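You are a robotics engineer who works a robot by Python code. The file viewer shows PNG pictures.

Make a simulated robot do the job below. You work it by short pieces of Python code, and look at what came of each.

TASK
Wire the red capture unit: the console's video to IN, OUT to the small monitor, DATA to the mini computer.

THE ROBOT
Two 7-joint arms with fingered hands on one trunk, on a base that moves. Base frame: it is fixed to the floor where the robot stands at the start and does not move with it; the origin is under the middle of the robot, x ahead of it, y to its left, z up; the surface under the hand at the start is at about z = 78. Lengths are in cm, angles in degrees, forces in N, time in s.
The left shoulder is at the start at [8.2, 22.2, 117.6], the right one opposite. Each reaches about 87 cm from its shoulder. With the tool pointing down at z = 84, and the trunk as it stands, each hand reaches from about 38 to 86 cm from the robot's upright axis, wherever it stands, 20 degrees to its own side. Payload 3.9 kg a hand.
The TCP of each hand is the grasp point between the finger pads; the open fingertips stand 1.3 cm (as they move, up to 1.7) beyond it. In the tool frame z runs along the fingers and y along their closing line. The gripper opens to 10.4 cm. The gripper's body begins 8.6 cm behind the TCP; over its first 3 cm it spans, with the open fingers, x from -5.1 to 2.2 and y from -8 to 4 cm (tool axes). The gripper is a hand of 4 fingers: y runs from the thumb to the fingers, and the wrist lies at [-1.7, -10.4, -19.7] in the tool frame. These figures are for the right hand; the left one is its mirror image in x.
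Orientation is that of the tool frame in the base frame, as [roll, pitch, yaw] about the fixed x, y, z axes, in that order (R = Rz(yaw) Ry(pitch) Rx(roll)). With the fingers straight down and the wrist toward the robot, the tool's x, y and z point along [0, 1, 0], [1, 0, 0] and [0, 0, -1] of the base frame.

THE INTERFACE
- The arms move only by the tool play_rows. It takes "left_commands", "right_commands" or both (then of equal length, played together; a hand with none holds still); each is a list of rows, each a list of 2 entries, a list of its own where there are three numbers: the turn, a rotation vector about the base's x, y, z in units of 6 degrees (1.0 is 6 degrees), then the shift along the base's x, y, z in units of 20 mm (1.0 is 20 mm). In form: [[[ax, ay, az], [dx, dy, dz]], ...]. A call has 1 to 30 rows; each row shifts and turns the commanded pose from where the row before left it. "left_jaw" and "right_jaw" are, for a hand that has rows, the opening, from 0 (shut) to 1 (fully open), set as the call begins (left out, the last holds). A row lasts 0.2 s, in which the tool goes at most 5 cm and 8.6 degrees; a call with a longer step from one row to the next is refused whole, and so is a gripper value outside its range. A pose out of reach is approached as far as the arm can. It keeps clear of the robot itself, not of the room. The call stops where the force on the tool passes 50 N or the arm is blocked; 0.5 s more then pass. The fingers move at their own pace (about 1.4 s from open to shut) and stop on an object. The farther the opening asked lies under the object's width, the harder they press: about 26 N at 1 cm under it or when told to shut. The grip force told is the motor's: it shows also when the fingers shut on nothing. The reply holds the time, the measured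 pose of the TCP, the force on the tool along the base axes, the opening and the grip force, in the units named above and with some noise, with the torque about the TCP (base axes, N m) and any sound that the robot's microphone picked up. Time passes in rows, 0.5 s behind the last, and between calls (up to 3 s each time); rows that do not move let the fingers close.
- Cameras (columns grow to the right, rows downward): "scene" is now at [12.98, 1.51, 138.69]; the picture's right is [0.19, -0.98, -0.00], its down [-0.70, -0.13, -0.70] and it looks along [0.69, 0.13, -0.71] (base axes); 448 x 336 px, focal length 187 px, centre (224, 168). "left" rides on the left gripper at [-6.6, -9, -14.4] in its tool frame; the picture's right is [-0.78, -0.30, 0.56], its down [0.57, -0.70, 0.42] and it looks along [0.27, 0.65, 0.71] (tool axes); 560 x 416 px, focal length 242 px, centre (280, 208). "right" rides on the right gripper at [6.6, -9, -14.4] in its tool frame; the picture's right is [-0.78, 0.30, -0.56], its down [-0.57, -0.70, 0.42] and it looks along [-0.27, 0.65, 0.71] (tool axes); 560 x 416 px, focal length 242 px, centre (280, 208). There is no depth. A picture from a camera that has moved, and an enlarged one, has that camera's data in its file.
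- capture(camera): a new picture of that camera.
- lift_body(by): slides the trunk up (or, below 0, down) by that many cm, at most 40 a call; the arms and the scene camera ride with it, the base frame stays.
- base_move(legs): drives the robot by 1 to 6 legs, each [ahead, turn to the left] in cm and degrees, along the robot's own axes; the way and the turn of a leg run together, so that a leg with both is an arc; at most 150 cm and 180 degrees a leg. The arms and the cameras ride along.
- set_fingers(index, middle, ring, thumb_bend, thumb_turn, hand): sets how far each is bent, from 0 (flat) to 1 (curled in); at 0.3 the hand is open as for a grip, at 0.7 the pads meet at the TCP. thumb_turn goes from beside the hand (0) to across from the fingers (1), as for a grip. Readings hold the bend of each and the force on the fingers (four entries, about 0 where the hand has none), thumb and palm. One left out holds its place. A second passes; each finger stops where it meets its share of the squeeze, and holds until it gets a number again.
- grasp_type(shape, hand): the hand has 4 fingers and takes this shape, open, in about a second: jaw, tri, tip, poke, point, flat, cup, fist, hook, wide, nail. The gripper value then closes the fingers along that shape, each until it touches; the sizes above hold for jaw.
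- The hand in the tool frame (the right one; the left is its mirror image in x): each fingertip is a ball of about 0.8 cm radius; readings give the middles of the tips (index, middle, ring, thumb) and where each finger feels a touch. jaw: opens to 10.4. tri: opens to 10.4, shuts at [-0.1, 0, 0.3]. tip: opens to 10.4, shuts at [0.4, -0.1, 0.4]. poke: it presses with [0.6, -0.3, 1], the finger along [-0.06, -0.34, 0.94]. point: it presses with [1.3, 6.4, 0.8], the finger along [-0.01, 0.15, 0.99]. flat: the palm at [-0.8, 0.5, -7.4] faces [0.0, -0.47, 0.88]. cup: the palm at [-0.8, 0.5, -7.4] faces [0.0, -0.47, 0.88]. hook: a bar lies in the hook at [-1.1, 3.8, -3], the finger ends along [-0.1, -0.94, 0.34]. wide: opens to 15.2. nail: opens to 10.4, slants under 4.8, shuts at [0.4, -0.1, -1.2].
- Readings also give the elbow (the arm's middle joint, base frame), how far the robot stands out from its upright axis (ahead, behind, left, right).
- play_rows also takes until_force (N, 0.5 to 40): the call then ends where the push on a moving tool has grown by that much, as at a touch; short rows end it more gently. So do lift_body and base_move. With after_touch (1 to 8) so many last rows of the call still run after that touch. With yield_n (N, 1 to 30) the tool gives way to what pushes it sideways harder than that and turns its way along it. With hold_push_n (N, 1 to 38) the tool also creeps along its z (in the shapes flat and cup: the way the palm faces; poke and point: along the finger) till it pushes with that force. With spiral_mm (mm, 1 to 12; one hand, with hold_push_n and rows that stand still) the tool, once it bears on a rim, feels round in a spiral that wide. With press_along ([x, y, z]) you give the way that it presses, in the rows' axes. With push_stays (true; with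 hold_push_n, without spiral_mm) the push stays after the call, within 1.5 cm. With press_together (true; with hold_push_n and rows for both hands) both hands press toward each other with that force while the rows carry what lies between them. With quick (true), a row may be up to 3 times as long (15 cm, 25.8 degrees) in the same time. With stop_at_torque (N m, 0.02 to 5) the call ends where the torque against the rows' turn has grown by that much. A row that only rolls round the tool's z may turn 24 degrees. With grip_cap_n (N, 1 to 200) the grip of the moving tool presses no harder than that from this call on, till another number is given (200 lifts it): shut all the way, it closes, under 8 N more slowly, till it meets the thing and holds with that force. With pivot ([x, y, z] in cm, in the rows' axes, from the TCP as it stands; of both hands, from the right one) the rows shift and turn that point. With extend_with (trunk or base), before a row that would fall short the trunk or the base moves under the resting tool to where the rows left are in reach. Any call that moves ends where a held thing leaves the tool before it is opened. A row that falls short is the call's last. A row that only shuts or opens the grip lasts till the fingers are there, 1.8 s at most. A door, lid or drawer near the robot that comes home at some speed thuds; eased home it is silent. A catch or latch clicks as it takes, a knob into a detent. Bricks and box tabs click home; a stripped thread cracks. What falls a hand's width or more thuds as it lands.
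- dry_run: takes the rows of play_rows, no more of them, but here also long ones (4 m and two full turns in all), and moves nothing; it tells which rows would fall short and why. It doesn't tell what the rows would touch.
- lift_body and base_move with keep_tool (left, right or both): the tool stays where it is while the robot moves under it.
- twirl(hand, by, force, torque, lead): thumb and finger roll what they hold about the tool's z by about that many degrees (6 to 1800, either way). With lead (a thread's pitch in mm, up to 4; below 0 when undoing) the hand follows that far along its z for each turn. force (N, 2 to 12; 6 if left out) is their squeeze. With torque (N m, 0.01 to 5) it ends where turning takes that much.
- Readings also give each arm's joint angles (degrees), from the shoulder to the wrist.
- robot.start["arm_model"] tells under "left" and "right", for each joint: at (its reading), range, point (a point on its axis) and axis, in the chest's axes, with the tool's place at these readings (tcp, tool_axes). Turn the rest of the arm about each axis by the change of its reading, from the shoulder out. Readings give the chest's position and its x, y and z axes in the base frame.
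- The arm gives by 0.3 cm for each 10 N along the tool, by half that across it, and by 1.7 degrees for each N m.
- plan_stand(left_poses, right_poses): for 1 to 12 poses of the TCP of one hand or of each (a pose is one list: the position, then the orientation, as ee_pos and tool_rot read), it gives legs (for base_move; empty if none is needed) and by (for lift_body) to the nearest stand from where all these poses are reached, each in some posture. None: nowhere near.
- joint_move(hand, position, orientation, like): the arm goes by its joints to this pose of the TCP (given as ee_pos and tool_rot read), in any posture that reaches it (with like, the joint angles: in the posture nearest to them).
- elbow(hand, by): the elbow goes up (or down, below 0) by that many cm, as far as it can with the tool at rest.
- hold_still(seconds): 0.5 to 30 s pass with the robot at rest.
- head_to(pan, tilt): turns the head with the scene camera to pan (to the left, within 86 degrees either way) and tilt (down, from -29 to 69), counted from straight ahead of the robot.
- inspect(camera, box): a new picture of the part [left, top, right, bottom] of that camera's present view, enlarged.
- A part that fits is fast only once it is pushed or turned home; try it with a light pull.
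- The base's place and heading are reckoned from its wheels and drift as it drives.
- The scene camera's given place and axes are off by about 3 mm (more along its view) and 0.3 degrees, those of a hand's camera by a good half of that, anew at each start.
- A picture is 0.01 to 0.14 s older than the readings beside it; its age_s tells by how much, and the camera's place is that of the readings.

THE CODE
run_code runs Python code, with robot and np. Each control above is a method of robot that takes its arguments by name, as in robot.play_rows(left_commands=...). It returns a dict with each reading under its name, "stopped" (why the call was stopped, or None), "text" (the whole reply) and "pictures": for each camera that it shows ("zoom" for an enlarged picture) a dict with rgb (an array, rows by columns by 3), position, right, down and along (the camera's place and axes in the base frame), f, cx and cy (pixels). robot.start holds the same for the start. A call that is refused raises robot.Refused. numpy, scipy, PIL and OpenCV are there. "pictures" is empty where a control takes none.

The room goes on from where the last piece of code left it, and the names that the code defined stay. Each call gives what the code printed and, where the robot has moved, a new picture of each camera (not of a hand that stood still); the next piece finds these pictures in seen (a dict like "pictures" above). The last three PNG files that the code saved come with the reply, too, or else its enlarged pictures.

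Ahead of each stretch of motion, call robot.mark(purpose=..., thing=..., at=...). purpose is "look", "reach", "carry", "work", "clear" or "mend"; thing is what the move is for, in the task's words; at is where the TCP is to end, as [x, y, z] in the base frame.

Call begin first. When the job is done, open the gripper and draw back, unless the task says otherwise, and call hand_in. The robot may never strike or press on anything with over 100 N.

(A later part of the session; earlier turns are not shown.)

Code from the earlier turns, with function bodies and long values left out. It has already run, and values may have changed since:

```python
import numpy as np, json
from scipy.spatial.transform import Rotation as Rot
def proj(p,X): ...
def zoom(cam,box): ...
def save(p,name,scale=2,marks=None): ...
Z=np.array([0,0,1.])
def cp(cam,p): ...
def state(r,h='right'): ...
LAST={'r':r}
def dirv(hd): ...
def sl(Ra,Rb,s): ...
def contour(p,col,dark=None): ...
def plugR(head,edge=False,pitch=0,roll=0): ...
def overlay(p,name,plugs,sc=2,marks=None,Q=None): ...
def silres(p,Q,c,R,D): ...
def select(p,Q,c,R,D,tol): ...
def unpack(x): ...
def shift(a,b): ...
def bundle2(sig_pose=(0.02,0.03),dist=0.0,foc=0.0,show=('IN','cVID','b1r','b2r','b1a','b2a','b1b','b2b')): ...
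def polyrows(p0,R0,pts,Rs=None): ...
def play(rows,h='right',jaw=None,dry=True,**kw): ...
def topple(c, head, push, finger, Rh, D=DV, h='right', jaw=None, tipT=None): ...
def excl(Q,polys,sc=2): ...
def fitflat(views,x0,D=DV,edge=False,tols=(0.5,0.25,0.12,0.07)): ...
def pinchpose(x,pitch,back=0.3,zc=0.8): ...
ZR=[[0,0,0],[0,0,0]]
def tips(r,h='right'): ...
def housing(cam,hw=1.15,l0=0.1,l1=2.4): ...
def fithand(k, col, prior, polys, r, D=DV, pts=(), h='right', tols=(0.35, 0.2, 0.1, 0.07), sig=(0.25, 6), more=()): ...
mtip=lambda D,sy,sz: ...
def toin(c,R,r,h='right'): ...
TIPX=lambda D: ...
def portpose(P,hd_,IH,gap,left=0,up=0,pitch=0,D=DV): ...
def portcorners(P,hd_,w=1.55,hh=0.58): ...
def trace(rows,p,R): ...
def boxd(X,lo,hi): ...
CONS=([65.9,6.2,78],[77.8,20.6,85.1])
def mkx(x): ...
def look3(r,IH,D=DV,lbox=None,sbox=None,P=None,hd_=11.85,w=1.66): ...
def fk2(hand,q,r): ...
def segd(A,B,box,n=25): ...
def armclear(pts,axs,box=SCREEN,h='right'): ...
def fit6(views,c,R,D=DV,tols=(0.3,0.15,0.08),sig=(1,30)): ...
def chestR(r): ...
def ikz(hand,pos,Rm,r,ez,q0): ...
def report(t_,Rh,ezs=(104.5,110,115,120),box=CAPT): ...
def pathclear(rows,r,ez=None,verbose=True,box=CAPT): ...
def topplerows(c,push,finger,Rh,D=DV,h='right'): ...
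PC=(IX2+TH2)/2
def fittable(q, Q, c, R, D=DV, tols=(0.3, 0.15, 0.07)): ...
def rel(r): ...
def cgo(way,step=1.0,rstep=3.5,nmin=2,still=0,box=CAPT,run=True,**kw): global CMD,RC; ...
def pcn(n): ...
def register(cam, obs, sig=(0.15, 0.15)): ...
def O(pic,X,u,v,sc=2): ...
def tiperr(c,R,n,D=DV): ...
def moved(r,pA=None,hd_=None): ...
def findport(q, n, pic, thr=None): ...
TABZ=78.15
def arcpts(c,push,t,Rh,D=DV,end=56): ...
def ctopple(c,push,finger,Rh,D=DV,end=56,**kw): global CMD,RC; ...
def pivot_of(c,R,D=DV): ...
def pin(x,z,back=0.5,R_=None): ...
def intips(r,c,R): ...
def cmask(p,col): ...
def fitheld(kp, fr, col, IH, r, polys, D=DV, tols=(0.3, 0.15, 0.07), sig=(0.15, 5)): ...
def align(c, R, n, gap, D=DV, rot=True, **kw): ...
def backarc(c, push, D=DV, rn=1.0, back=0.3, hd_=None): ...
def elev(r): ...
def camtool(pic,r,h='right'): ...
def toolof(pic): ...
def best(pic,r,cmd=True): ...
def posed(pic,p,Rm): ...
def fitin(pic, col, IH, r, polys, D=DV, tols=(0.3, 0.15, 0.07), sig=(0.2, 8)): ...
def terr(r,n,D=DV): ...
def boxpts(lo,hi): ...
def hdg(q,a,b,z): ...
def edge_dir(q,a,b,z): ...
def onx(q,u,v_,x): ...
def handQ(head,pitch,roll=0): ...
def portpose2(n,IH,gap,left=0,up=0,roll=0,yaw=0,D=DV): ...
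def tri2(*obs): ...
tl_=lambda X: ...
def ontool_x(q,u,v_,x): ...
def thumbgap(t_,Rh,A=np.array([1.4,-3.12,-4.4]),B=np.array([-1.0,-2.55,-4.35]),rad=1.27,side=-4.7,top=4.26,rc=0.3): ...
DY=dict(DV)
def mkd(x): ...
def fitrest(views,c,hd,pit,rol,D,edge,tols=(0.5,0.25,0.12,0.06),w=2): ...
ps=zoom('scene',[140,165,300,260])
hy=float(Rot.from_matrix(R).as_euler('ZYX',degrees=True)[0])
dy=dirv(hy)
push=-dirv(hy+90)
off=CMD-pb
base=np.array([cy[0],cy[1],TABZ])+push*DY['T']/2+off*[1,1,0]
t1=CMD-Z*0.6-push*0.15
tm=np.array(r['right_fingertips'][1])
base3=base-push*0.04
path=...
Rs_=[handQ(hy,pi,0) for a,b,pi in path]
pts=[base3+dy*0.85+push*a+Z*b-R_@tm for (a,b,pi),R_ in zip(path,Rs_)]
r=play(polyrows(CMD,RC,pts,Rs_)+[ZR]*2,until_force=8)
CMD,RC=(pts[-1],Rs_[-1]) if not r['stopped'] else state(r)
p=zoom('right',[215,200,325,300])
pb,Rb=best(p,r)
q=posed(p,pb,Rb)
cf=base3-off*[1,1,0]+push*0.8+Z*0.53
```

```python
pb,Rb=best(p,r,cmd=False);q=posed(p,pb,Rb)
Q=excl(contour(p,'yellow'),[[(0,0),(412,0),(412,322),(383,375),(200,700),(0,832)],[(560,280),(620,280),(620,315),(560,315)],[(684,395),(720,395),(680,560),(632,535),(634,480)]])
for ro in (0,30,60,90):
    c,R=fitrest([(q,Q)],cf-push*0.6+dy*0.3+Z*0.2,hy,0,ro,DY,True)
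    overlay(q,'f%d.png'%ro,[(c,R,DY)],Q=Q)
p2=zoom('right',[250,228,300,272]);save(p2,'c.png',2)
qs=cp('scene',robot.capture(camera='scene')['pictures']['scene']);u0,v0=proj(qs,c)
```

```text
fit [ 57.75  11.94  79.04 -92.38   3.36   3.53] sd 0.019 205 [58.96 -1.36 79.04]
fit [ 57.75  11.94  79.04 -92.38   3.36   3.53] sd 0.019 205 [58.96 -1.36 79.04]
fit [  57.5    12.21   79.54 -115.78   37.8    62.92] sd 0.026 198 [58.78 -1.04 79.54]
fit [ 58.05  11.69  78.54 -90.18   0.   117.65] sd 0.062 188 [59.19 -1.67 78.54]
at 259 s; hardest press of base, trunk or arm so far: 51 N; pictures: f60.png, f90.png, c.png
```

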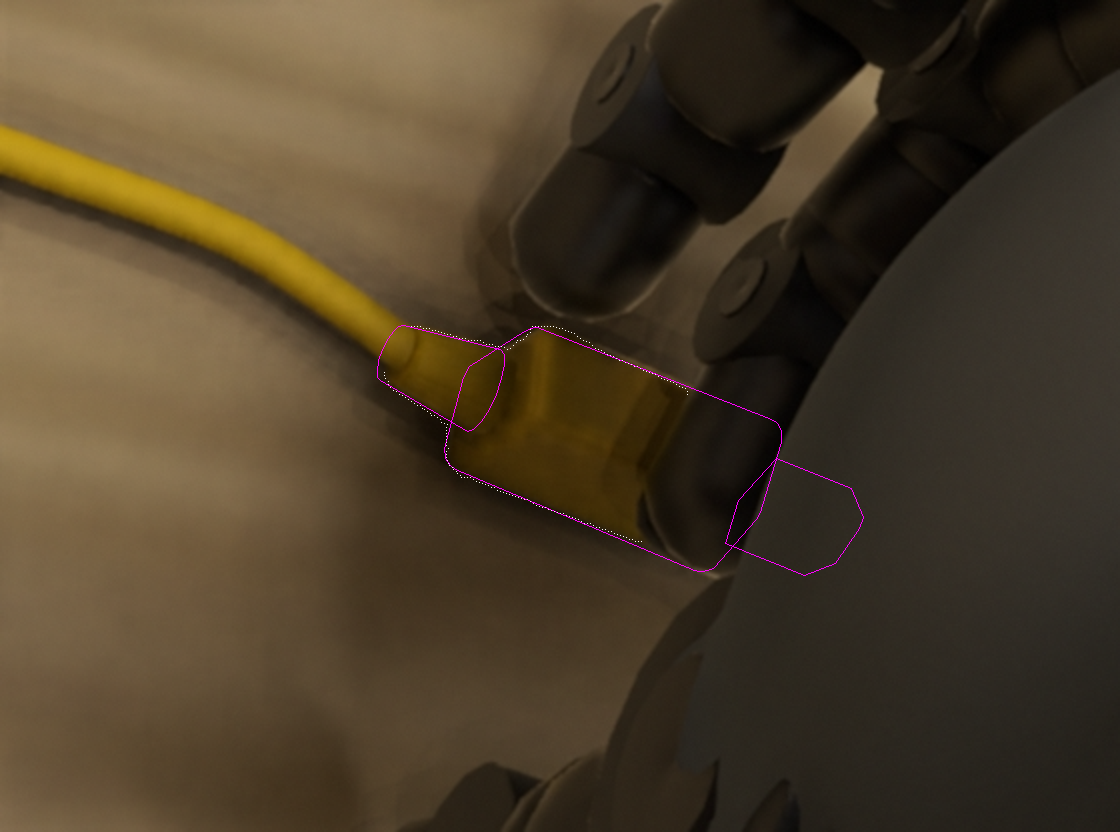

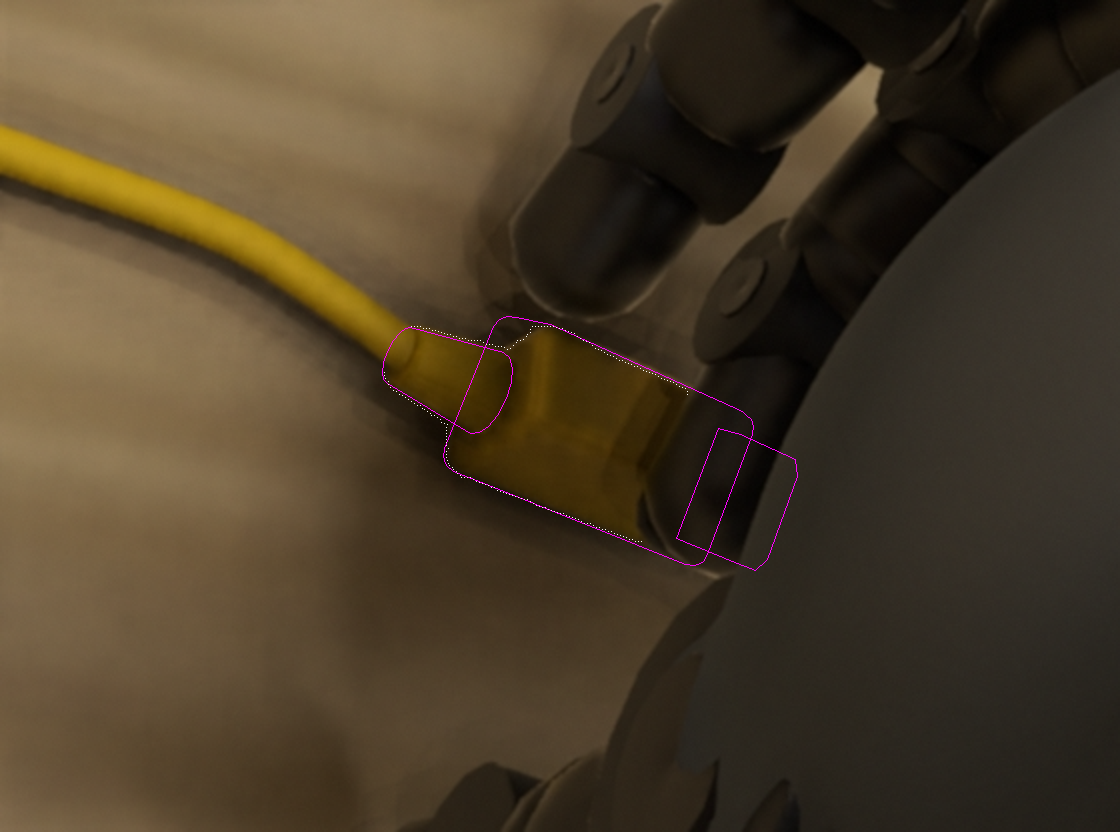

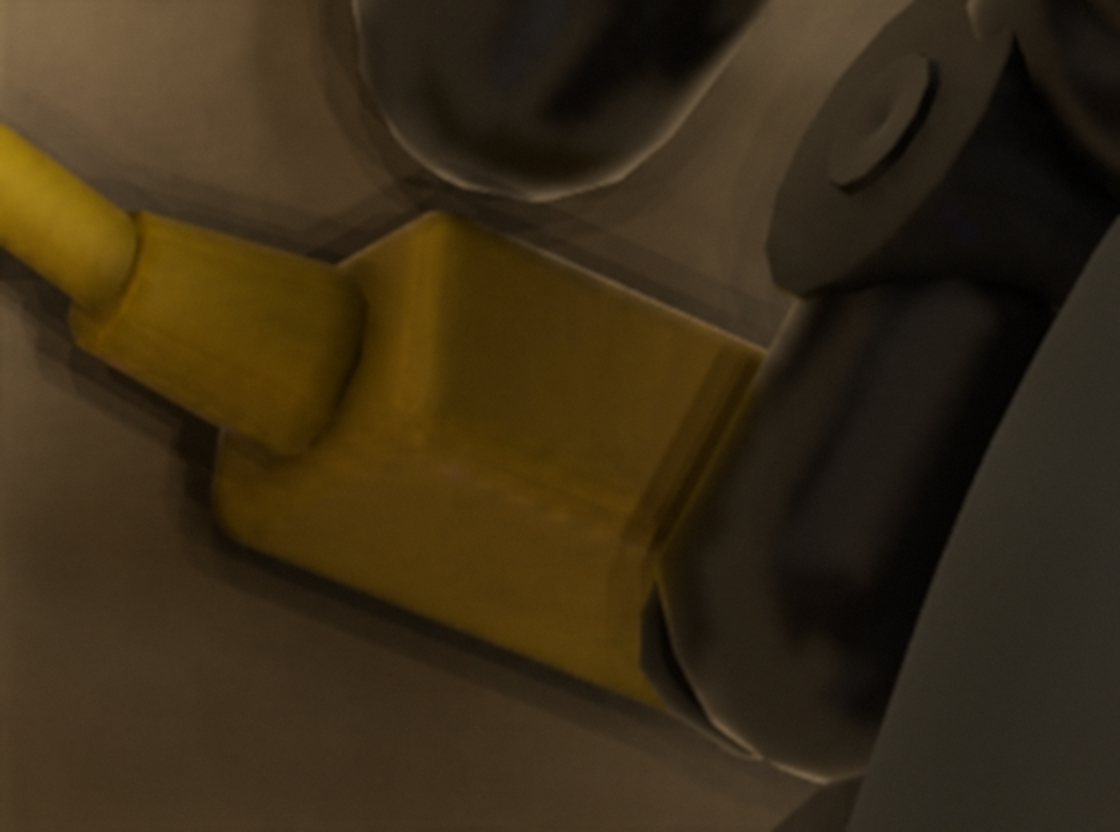

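```python
c,R=fitrest([(q,Q)],cf-push*0.6+dy*0.3+Z*0.2,hy,0,0,DY,True);overlay(q,'a.png',[(c,R,DY)],Q=Q,marks=[pb+Rb@np.array(r['right_touch'][1])])
hy=float(Rot.from_matrix(R).as_euler('ZYX',degrees=True)[0]);dy=dirv(hy);ly=dirv(hy+90);o0=np.array([c[0],c[1],TABZ])
M=np.array([dy,ly,Z])
for t in r['right_fingertips']+[r['right_touch'][1]]: print(M@(pb+Rb@np.array(t)-o0))
print(r['right_bend'],pb,state(r)[0],toolof(p)[0],pts[-1])
```

```text
fit [ 57.75  11.94  79.04 -92.38   3.36   3.53] sd 0.019 205 [58.96 -1.36 79.04]
[-0.99  1.6   1.51]
[ 0.61 -0.53  2.17]
[ 1.88 -2.09  7.49]
[-1.15 -4.74  1.36]
[ 0.23 -0.33  1.44]
[0.6, 0.73, 0.95, 0.49, 1.0] [57.15 12.54 80.06] [57.12 12.6  79.97] [57.19 12.47 80.15] [57.18 12.25 79.38]
at 259 s; hardest press of base, trunk or arm so far: 51 N; pictures: a.png
```

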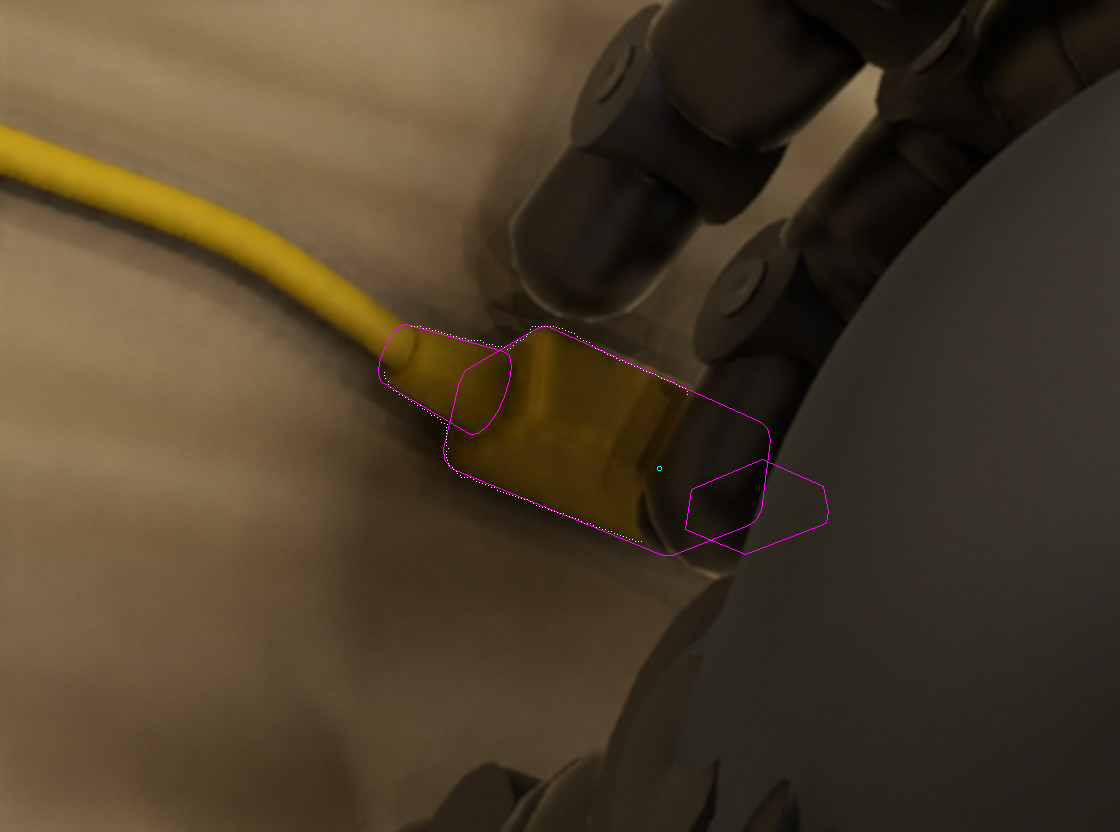

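```python
cy,Ry0=c.copy(),R.copy();push=-ly;base=o0+push*DY['T']/2
tm=np.array([-1.12,0.15,-0.32]);Rs=handQ(hy,-18,0)
CMD=pb-Z*0.15+np.array([-0.03,-0.09,0]);RC=Rb
t1=CMD+Z*1.0
t2=base+dy*0.25+push*(-2.5)+Z*2.9-Rs@tm;t3=base+dy*0.25+push*(-2.6)+Z*1.7-Rs@tm
robot.mark(purpose='mend',thing='near yellow data plug, new start for rolling it flat',at=list(map(float,t3)))
r=cgo([(t1,RC),(t2,Rs),(t3,Rs)],step=0.7,rstep=5,box=CONS);print(r['right_bend'],r['right_fingertips'],r['right_finger forces'])
def avgpose(r,n=6):
    ps=[toolof(robot.capture(camera='right')['pictures']['right']) for _ in range(n)]+[state(r)]
    P=np.array([a for a,b in ps]);print('sd',P.std(0));return P.mean(0),Rot.from_matrix([b for a,b in ps]).mean().as_matrix()
pb,Rb=avgpose(r);print(pb-CMD,np.degrees(Rot.from_matrix(Rb@RC.T).as_rotvec()))
p=zoom('right',[215,200,325,300]);q=posed(p,pb,Rb)
overlay(q,'a.png',[(cy,Ry0,DY)],marks=[pb+Rb@np.array(t) for t in r['right_fingertips']],Q=contour(p,'yellow'))
for t in r['right_fingertips']: print(M@(pb+Rb@np.array(t)-o0))
```

```text
min cam,knuckle,forearm,disc,wrist [ 8.51  9.4  19.25 23.16 12.62] 10
t 261.1 stopped None pos [60.16, 12.6, 79.65] rot [-175.6, -17.4, 69.0] F [-0.4, -0.3, -0.2] T [0.0, -0.01, 0.01] w 4.92 g 0.0
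[0.6, 0.74, 0.95, 0.5, 1.0] [[0.87, 2.08, 0.45], [-1.06, -0.18, -0.42], [-3.02, -0.69, -5.45], [-0.21, -4.17, 0.36]] [0.0, 0.0, 0.0, 0.0, 0.0, 0.0]
sd [0.02 0.   0.02]
[ 0.16 -0.16 -0.2 ] [-0.06  0.14 -0.13]
[-1.07  4.69  1.23]
[0.28 1.93 1.64]
[3.45 0.74 5.88]
[-1.9  -1.6   1.44]
at 261 s; hardest press of base, trunk or arm so far: 51 N; pictures: scene, right, a.png
```

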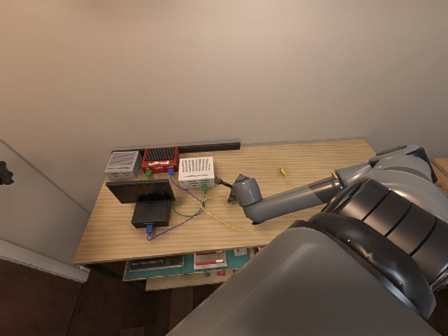

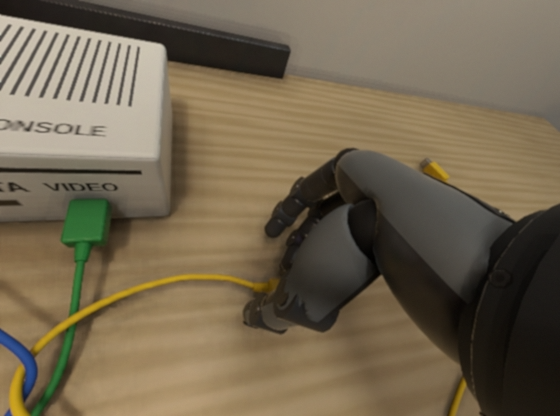

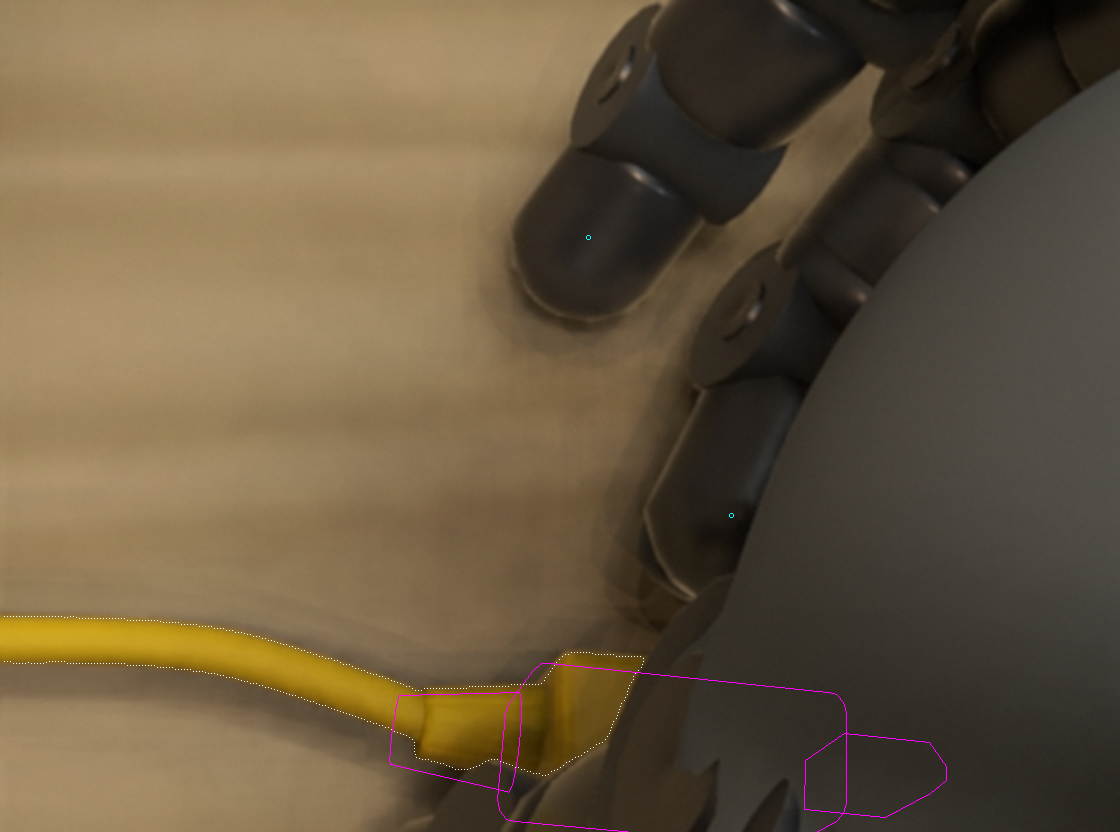

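```python
tm=np.array([-1.09,-0.05,-0.42]);base4=base+dy*0.25+ly*0.08
CMD=pb.copy()
path=[(-2.25,1.38),(-1.93,1.33),(-1.62,1.6),(-1.27,1.82),(-0.9,1.97),(-0.51,2.07),(-0.11,2.1),(0.3,2.07),(0.7,2.03),(0.95,2.02)]
pts=[base4+dy*0.2+push*a+Z*b-RC@tm for a,b in path]
robot.mark(purpose='work',thing='lay the near yellow data plug flat and pin it',at=list(map(float,pts[-1])))
r=play(polyrows(CMD,RC,pts),until_force=4)
CMD=pts[-1] if not r['stopped'] else state(r)[0]
print(r['right_finger forces'],r['right_fingertips'],r['right_touch'],r.get('right_mean force'))
p=zoom('right',[225,210,325,295]);pb,Rb=best(p,r);q=posed(p,pb,Rb)
cf=base4+push*0.8+Z*0.53
overlay(q,'a.png',[(cf,plugR(hy),DY)],marks=[pb+Rb@np.array(t) for t in r['right_fingertips']],Q=contour(p,'yellow'))
qs=cp('scene',robot.capture(camera='scene')['pictures']['scene']);u0,v0=proj(qs,cf)
ps=zoom('scene',[u0-16,v0-14,u0+16,v0+10]);overlay(cp('scene',ps),'b.png',[(cf,plugR(hy),DY)])
```

```text
t 263.5 stopped None pos [56.73, 12.74, 80.19] rot [-175.6, -17.4, 69.0] F [0.1, -0.9, 0.6] T [-0.01, 0.0, -0.02] w 4.92 g 0.4
Traceback (most recent call last):
  File "code210", line 9, in <module>
    print(r['right_finger forces'],r['right_fingertips'],r['right_touch'],r.get('right_mean force'))
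                                                         ~^^^^^^^^^^^^^^^
KeyError: 'right_touch'
at 263 s; hardest press of base, trunk or arm so far: 51 N; pictures: scene, right
```

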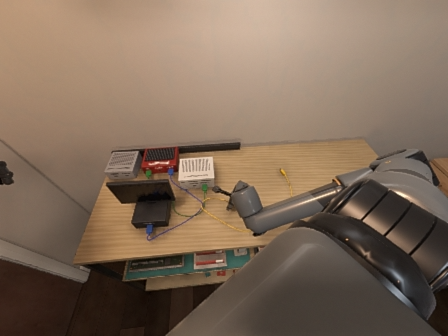

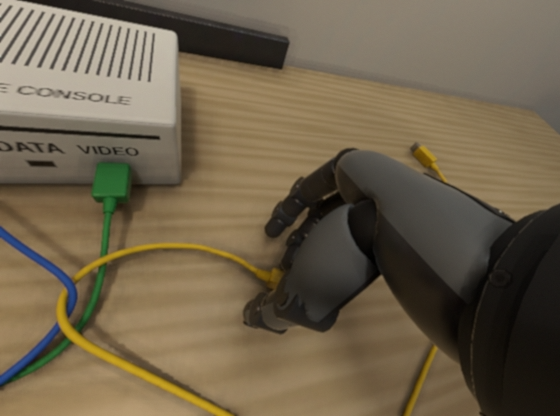

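```python
print(r['right_finger forces'],r['right_fingertips'])
p=zoom('right',[235,225,315,300]);pb,Rb=best(p,r);q=posed(p,pb,Rb)
cf=base4+push*0.8+Z*0.53
overlay(q,'a.png',[(cf,plugR(hy),DY)],marks=[pb+Rb@np.array(t) for t in r['right_fingertips']],Q=contour(p,'yellow'))
qs=cp('scene',robot.capture(camera='scene')['pictures']['scene']);u0,v0=proj(qs,cf)
ps=zoom('scene',[u0-16,v0-14,u0+16,v0+10]);overlay(cp('scene',ps),'b.png',[(cf,plugR(hy),DY)])
```

```text
[0.0, 0.1, 0.0, 0.0, 0.0, 0.1] [[0.87, 2.08, 0.45], [-1.06, -0.18, -0.42], [-3.02, -0.69, -5.45], [-0.21, -4.17, 0.36]]
at 263 s; hardest press of base, trunk or arm so far: 51 N; pictures: a.png, b.png
```

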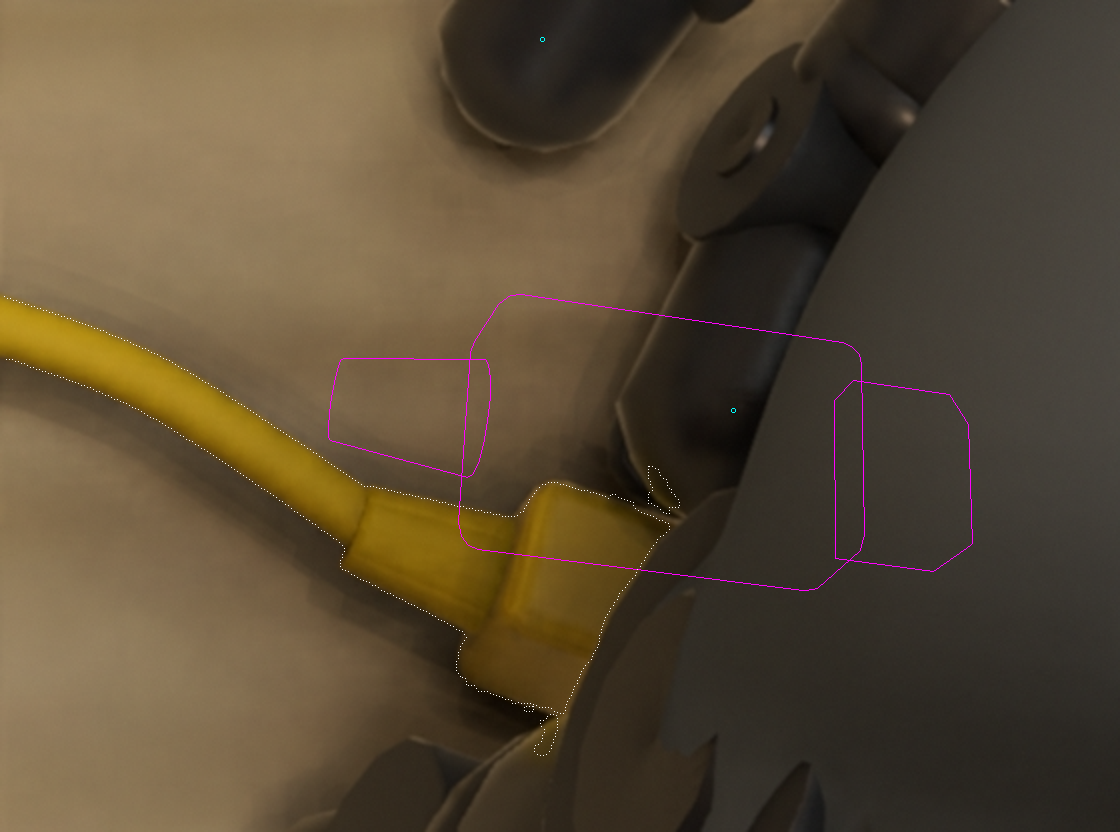

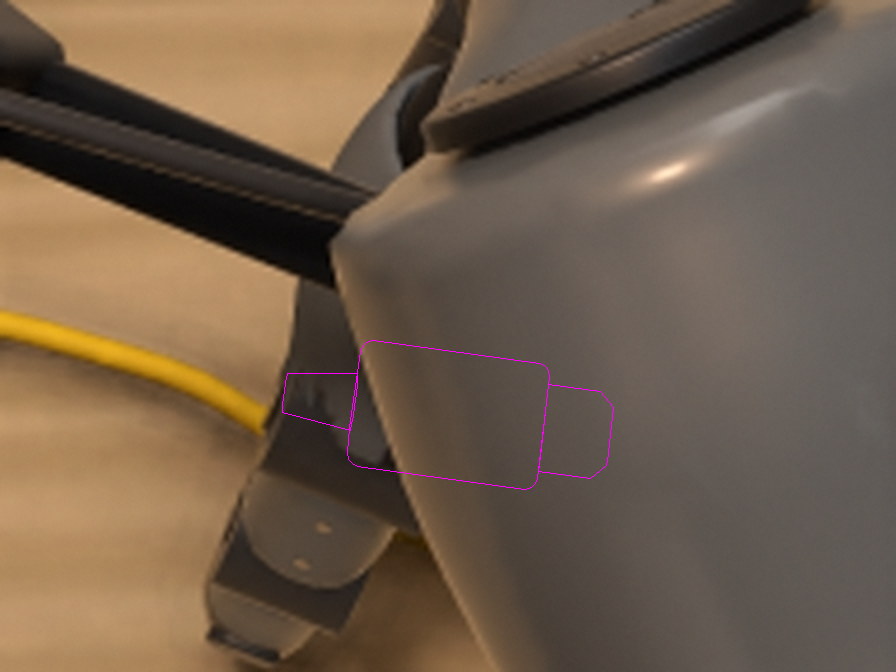

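```python
Qm=np.array([(368,486),(400,494),(440,502),(480,510),(510,516),(522,508),(532,492),(550,482),(580,488),(610,497),(640,509),(665,519),(343,568),(370,583),(400,599),(430,614),(460,630),(459,655),(458,675),(470,686),(500,696),(530,705),(555,712)],float)/2
for ro in (0,20,40):
    c,R=fitrest([(q,Qm)],cf+push*1.3+dy*0.3+Z*0.3,hy-10,0,ro,DY,True,tols=(1,0.3,0.12))
overlay(q,'a.png',[(c,R,DY)],Q=Qm)
hy=float(Rot.from_matrix(R).as_euler('ZYX',degrees=True)[0]);dy=dirv(hy);ly=dirv(hy+90);o0=np.array([c[0],c[1],TABZ]);M=np.array([dy,ly,Z])
for t in r['right_fingertips']: print(M@(pb+Rb@np.array(t)-o0))
ps=zoom('scene',[140,165,300,260]);save(ps,'b.png',2)
```

```text
fit [  55.     11.7    78.95 -104.95    0.04    0.39] sd 0.007 24 [56.23 -0.97 78.95]
fit [  55.     11.7    78.95 -104.95    0.04    0.39] sd 0.007 24 [56.23 -0.97 78.95]
fit [  54.94   11.78   79.34 -109.24   16.19   39.5 ] sd 0.011 24 [56.18 -0.88 79.34]
[-2.45  3.45  1.64]
[-0.36  1.21  2.05]
[3.02 0.99 6.28]
[-1.42 -2.8   1.85]
at 263 s; hardest press of base, trunk or arm so far: 51 N; pictures: a.png, b.png
```

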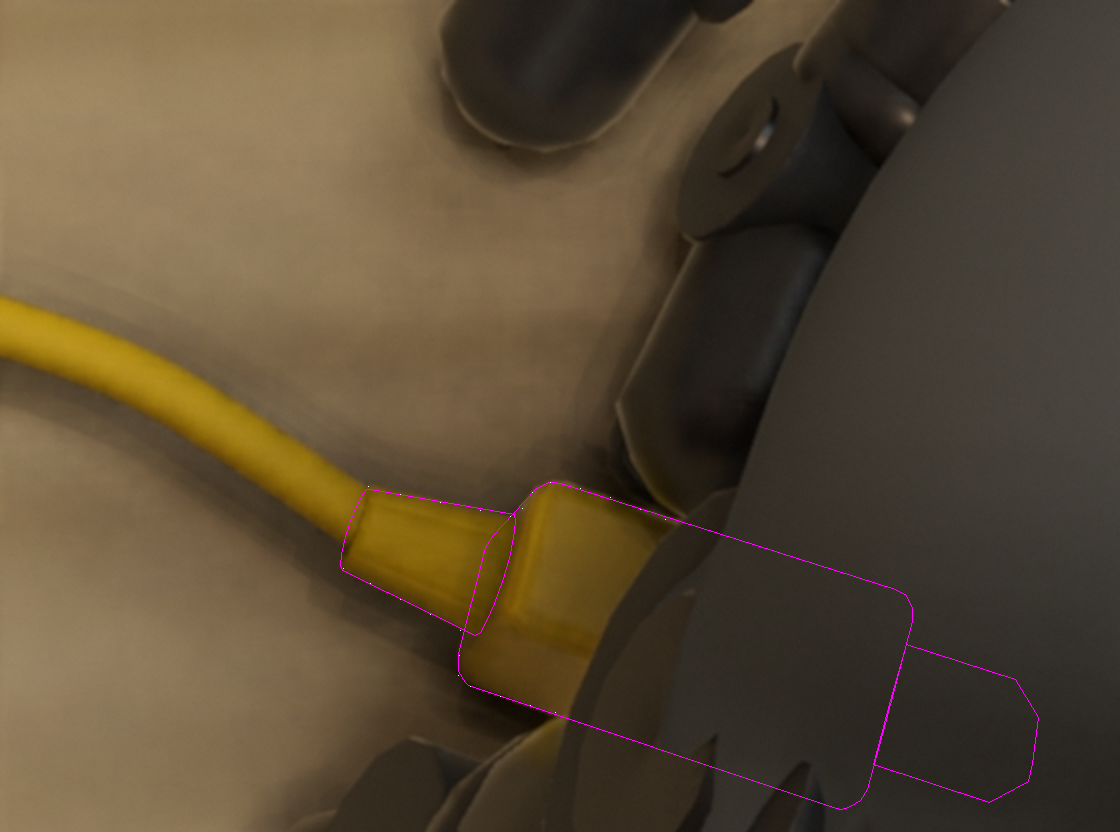

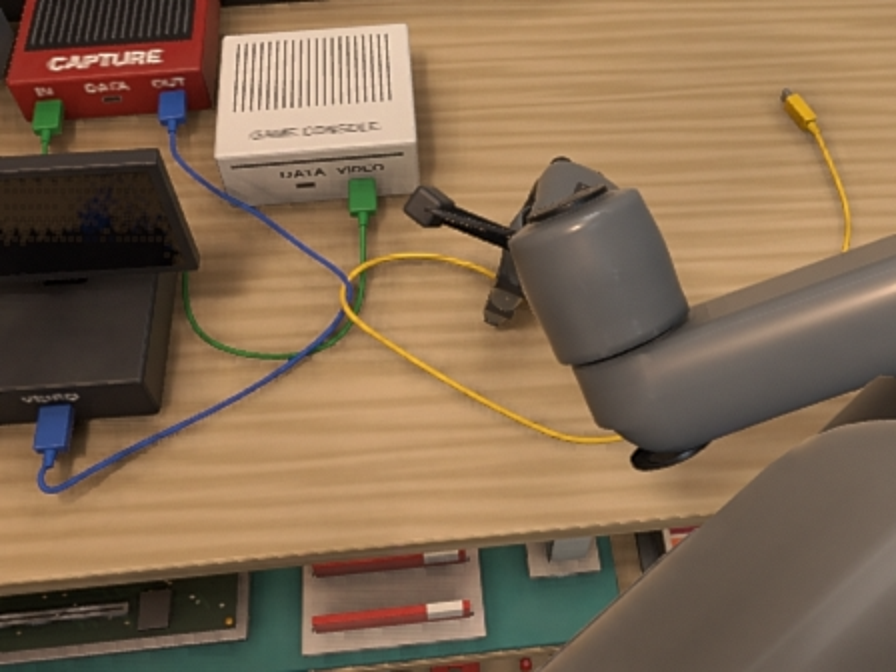

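```python
c,R=fitrest([(q,Qm)],cf+push*1.3+dy*0.3+Z*0.3,-102,0,0,DY,True,tols=(1,0.3,0.12))
cy,Ry0=c.copy(),R.copy();hy=-105.;dy=dirv(hy);ly=dirv(hy+90);o0=np.array([c[0],c[1],TABZ]);M=np.array([dy,ly,Z])
tt=np.array([-0.12,-1.9,0.25]);ti=np.array([0.85,1.5,0.5])
for dh,pi,ro in[(0,10,0),(-12,10,0),(-12,0,0),(-12,-18,0),(-12,-18,8),(-12,-22,8),(0,-18,8),(-20,-20,8),(0,4,0)]:
    Rh=handQ(hy+dh,pi,ro);print(dh,pi,ro,'mid',M@Rh@(tm-tt),'idx',M@Rh@(ti-tt),'PC',M@Rh@(PC-tt))
print(CMD-pb)
```

```text
fit [  55.     11.7    78.95 -104.95    0.04    0.39] sd 0.007 24 [56.23 -0.97 78.95]
0 10 0 mid [1.33 1.46 0.95] idx [ 0.11  3.54 -0.15] PC [ 0.05  1.88 -0.07]
-12 10 0 mid [1.61 1.15 0.95] idx [ 0.85  3.44 -0.15] PC [ 0.44  1.82 -0.07]
-12 0 0 mid [1.75 1.12 0.71] idx [ 0.82  3.44 -0.16] PC [ 0.43  1.83 -0.08]
-12 -18 0 mid [1.89 1.09 0.21] idx [ 0.77  3.46 -0.18] PC [ 0.4   1.83 -0.09]
-12 -18 8 mid [1.89 1.11 0.01] idx [ 0.75  3.4  -0.67] PC [ 0.4   1.8  -0.35]
-12 -22 8 mid [ 1.9   1.09 -0.1 ] idx [ 0.74  3.4  -0.68] PC [ 0.39  1.8  -0.35]
0 -18 8 mid [1.62 1.48 0.01] idx [ 0.03  3.48 -0.67] PC [ 0.01  1.85 -0.35]
-20 -20 8 mid [ 2.03  0.82 -0.05] idx [ 1.21  3.26 -0.67] PC [ 0.64  1.73 -0.35]
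0 4 0 mid [1.42 1.46 0.81] idx [ 0.1   3.54 -0.16] PC [ 0.05  1.88 -0.08]
[ 0.02 -0.1  -0.01]
at 263 s; hardest press of base, trunk or arm so far: 51 N; pictures: none, as the robot has not moved
```

```python
push=ly;base=o0+push*DY['T']/2+np.array([0,-0.08,0])
Rs=handQ(hy-12,22,-5)
t1=CMD+Z*1.2+ly*0.1;t2=base-dy*0.55+push*(-2.65)+Z*2.3-Rs@tt
robot.mark(purpose='mend',thing='near yellow data plug, thumb to its near side',at=list(map(float,t2)))
tmid=(t1+RC@tm)*0.4+(t2+Rs@tm)*0.6;tmid[2]=TABZ+3.6;Rm_=sl(RC,Rs,0.6)
r=cgo([(t1,RC),(tmid-Rm_@tm,Rm_),(t2,Rs)],step=0.9,rstep=6.5,box=CONS)
r=robot.set_fingers(index=0.63,thumb_bend=0.625,hand='right');LAST['r']=r;print(r['right_bend'],r['right_fingertips'],r['right_finger forces'])
p=zoom('right',[215,200,325,300]);pb,Rb=best(p,r);q=posed(p,pb,Rb)
overlay(q,'a.png',[(cy,Ry0,DY)],marks=[pb+Rb@np.array(t) for t in r['right_fingertips']],Q=contour(p,'yellow'))
for t in r['right_fingertips']: print(M@(pb+Rb@np.array(t)-o0))
print(CMD-pb)
```

```text
min cam,knuckle,forearm,disc,wrist [ 3.14 10.6  10.23 16.05  1.71] 11
t 266.1 stopped None pos [54.48, 11.74, 80.97] rot [167.0, 18.9, 42.8] F [0.1, -0.1, -0.6] T [0.03, -0.03, 0.0] w 4.92 g 0.1
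[0.63, 0.74, 0.95, 0.61, 1.0] [[0.83, 1.7, 0.41], [-1.06, -0.18, -0.42], [-3.02, -0.69, -5.45], [0.13, -1.92, 0.28]] [0.0, 0.0, 0.0, 0.1, 0.0, 0.0]
[0.4  1.43 2.59]
[ 0.73 -1.17  3.57]
[ 0.11 -2.71  8.73]
[-0.75 -2.06  2.16]
[ 0.04 -0.09  0.03]
at 267 s; hardest press of base, trunk or arm so far: 51 N; pictures: scene, right, a.png
```

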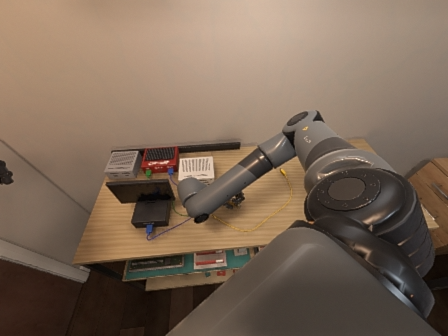

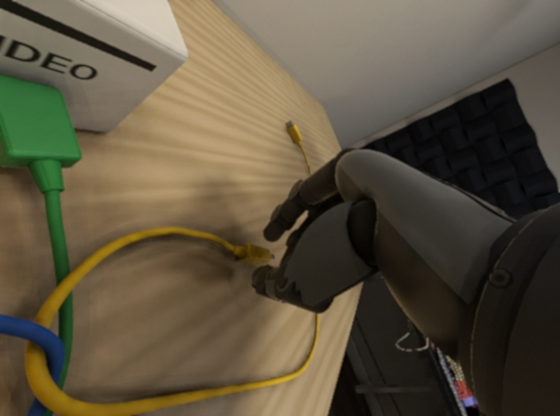

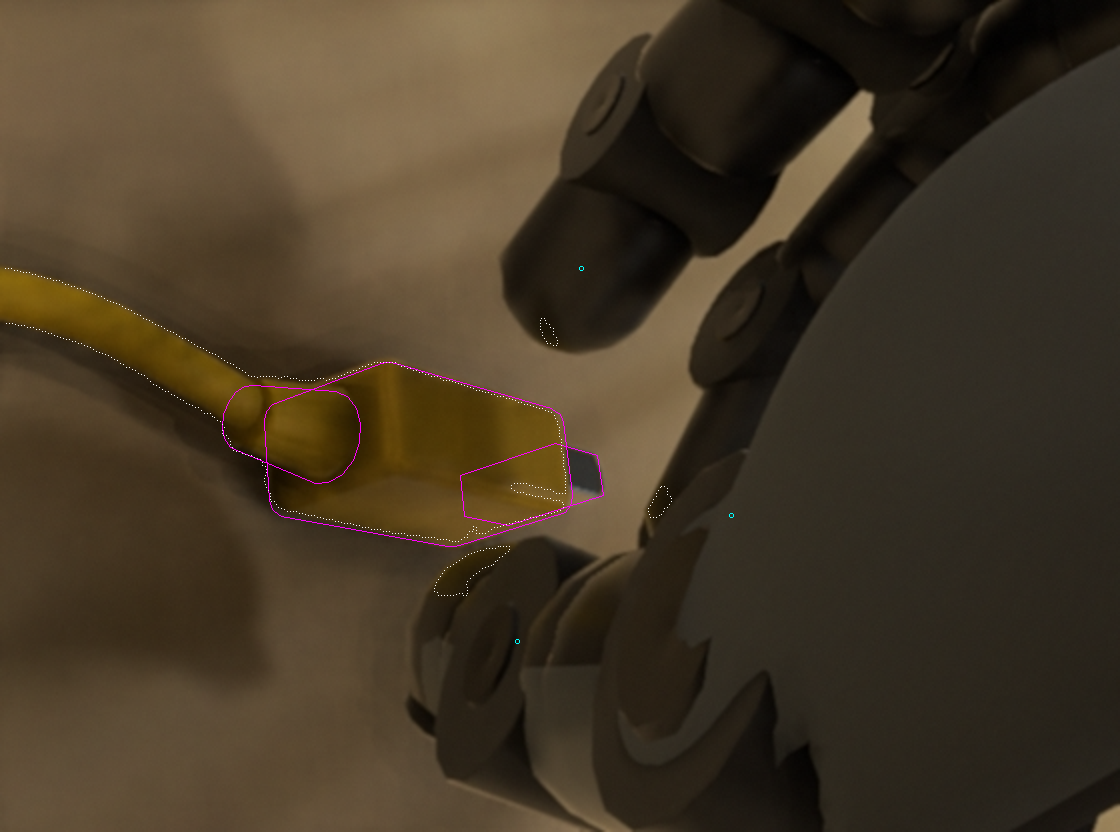

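```python
tt=np.array([0.02,-1.92,0.27]);tm=np.array([-1.08,-0.12,-0.42])
base=o0+push*DY['T']/2+np.array([0.02,-0.09,0])
def arcp(al,s,n=1.84): a=np.radians(al);return (-n*np.cos(a)+s*np.sin(a),n*np.sin(a)+s*np.cos(a))
path=[((-2.45,1.6),18,-5),((-2.2,1.35),16,-5),(arcp(0,1.3),15,-5),(arcp(14,1.3),12,-4),(arcp(28,1.28),8,-2),(arcp(42,1.24),2,0),(arcp(56,1.18,1.87),-4,2),(arcp(70,1.05,1.93),-10,4),((0.48,2.1),-15,6),((0.42,2.08),-18,7)]
Rs_=[handQ(hy-12,pi,ro) for _,pi,ro in path];pts=[base-dy*0.55+push*a+Z*b-R_@tt for ((a,b),pi,ro),R_ in zip(path,Rs_)]
print([(M@(P+R_@tm-base)).round(1).tolist() for P,R_ in zip(pts,Rs_)])
rows=polyrows(CMD,RC,pts,Rs_);o=pathclear(rows,LAST['r'],verbose=False,box=CONS);print(o.min(0)[3:]);assert o[:,[3,5,6,7]].min()>1.2
robot.mark(purpose='work',thing='lay the near yellow data plug flat and pin it',at=list(map(float,pts[-1])))
r=play(rows,until_force=5)
CMD,RC=(pts[-1],Rs_[-1]) if not r['stopped'] else state(r)
print(r['right_finger forces'],r['right_fingertips'],r.get('right_touch'))
p=zoom('right',[235,225,315,300]);pb,Rb=best(p,r);q=posed(p,pb,Rb)
cf=o0+push*1.33+Z*0.53
overlay(q,'a.png',[(cf,plugR(hy),DY)],marks=[pb+Rb@np.array(t) for t in r['right_fingertips']],Q=contour(p,'yellow'))
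qs=cp('scene',robot.capture(camera='scene')['pictures']['scene']);u0,v0=proj(qs,cf)
ps=zoom('scene',[u0-16,v0-14,u0+16,v0+10]);overlay(cp('scene',ps),'b.png',[(cf,plugR(hy),DY)])
```

```text
[[1.0, -1.5, 2.9], [1.0, -1.2, 2.6], [1.0, -0.9, 2.5], [1.1, -0.5, 2.8], [1.2, -0.0, 3.0], [1.3, 0.5, 2.9], [1.3, 1.0, 2.8], [1.4, 1.3, 2.5], [1.4, 1.5, 2.2], [1.4, 1.4, 2.1]]
[ 3.73 11.77 11.58 17.37  2.83]
t 269.5 stopped None pos [57.48, 10.67, 80.23] rot [-169.0, -15.2, 43.0] F [0.5, 0.9, -0.4] T [-0.01, -0.01, 0.01] w 2.18 g 0.1
[0.0, 0.1, 0.0, 0.0, 0.1, 0.0] [[0.83, 1.7, 0.41], [-1.11, 0.0, -0.3], [-3.02, -0.69, -5.45], [0.13, -1.92, 0.28]] None
at 270 s; hardest press of base, trunk or arm so far: 51 N; pictures: scene, right, a.png, b.png
```

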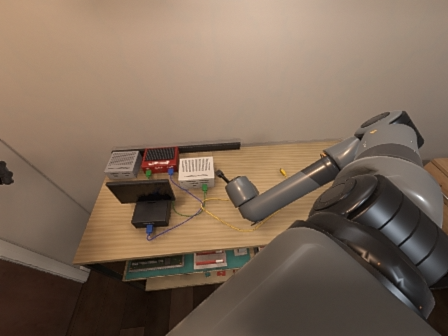

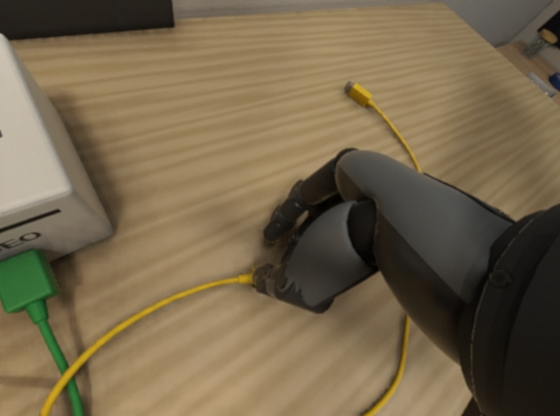

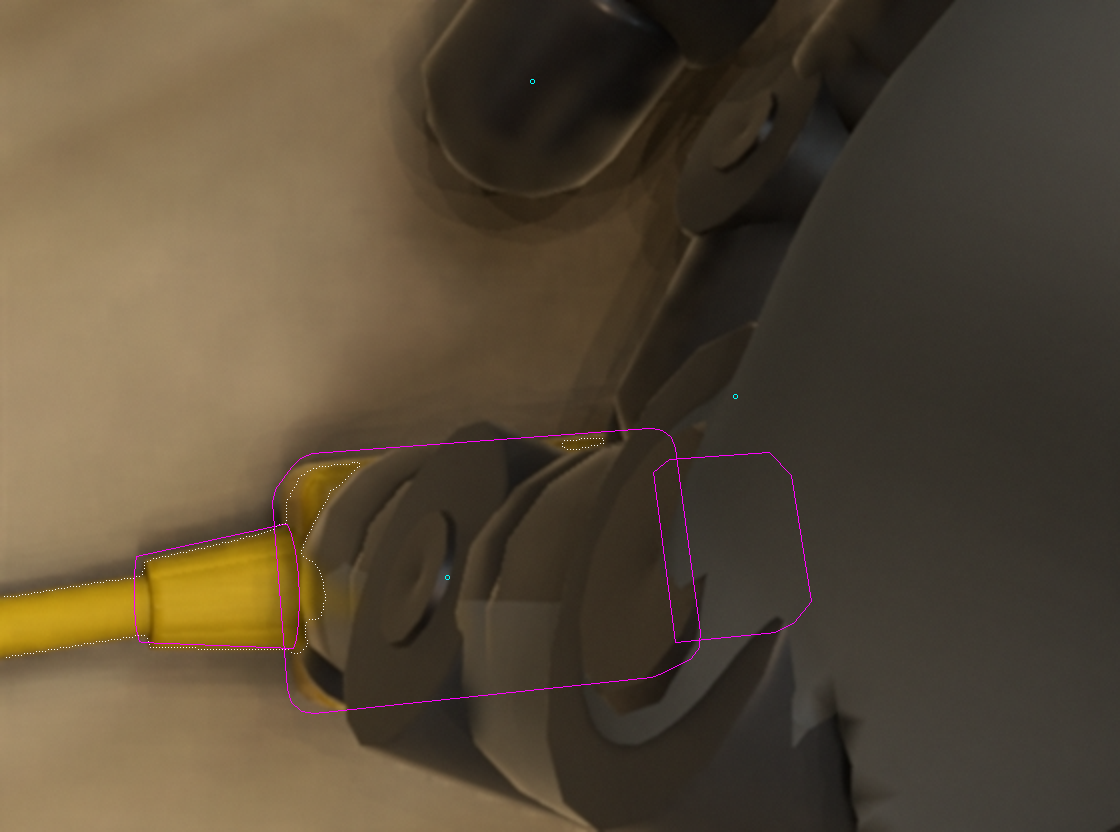

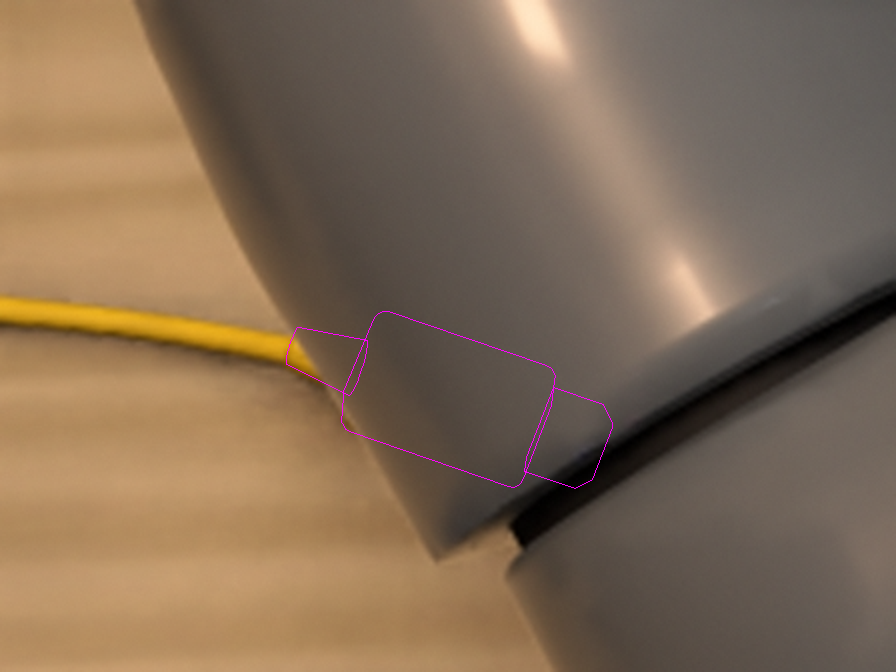

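```python
tm=np.array([-1.1,-0.03,-0.34]);ti=np.array([0.83,1.7,0.41]);tt=np.array([0.03,-1.92,0.27])
b5=base+dy*0.08
print('now',M@(CMD+RC@tm-b5),CMD-pb)
path=[((1.15,1.15,2.04),-11,-18,7),((1.05,0.85,2.03),-8,-17,7),((1.0,0.6,2.02),-5,-15,6),((1.0,0.42,2.0),-2,-11,4),((1.0,0.36,1.98),0,-6,2.5),((1.0,0.36,1.95),0,-1,1),((1.0,0.36,1.9),0,4,0),((1.0,0.36,1.8),0,4,0)]
Rs_=[handQ(hy+dh,pi,ro) for _,dh,pi,ro in path];pts=[b5+M.T@np.array(x)-R_@tm for (x,_,_,_),R_ in zip(path,Rs_)]
def sd(P): e=np.maximum(0,np.abs(P[1:]-[0.8,0.53])-[0.63,0.36]);return np.hypot(*e)-0.17
for P,R_ in zip(pts,Rs_):
    a_,b_=M@(P+R_@tt-b5),M@(P+R_@ti-b5);print(a_,'%.2f'%sd(a_),b_,'%.2f'%sd(b_))
```

```text
now [1.39 1.48 2.01] [-0.01 -0.09 -0.07]
[-0.86  0.06  2.11] 1.06 [0.12 3.59 1.52] 2.08
[-0.89 -0.35  2.07] 1.12 [-0.1   3.23  1.48] 1.72
[-0.87 -0.71  1.97] 1.22 [-0.26  2.92  1.46] 1.42
[-0.78 -0.99  1.78] 1.29 [-0.36  2.68  1.42] 1.18
[-0.7  -1.11  1.57] 1.28 [-0.39  2.58  1.33] 1.06
[-0.65 -1.1   1.36] 1.19 [-0.34  2.59  1.24] 1.04
[-0.59 -1.09  1.14] 1.12 [-0.28  2.6   1.11] 1.03
[-0.59 -1.09  1.04] 1.10 [-0.28  2.6   1.01] 1.01
at 270 s; hardest press of base, trunk or arm so far: 51 N; pictures: none, as the robot has not moved
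```

```python
pts=[P+Z*0.04 for P in pts[:4]]+pts[4:]
robot.mark(purpose='reach',thing='near yellow data plug, straddle it while pinned',at=list(map(float,pts[-1])))
r=play(polyrows(CMD,RC,pts,Rs_),until_force=5)
CMD,RC=(pts[-1],Rs_[-1]) if not r['stopped'] else state(r)
print(r['right_finger forces'],r['right_fingertips'],r.get('right_touch'))
p=zoom('right',[235,215,315,290]);pb,Rb=best(p,r);q=posed(p,pb,Rb)
cf=o0+push*1.33+Z*0.53+dy*0.08
overlay(q,'a.png',[(cf,plugR(hy),DY)],marks=[pb+Rb@np.array(t) for t in r['right_fingertips']],Q=contour(p,'yellow'))
```

```text
t 271.7 stopped None pos [56.1, 11.36, 79.61] rot [177.6, 3.5, 57.6] F [-0.9, 0.9, -0.4] T [-0.01, 0.01, 0.0] w 2.18 g 0.1
[0.0, 0.2, 0.0, 0.0, 0.1, 0.1] [[0.83, 1.7, 0.41], [-1.11, 0.0, -0.3], [-3.02, -0.69, -5.45], [0.13, -1.92, 0.28]] None
at 272 s; hardest press of base, trunk or arm so far: 51 N; pictures: scene, right, a.png
```

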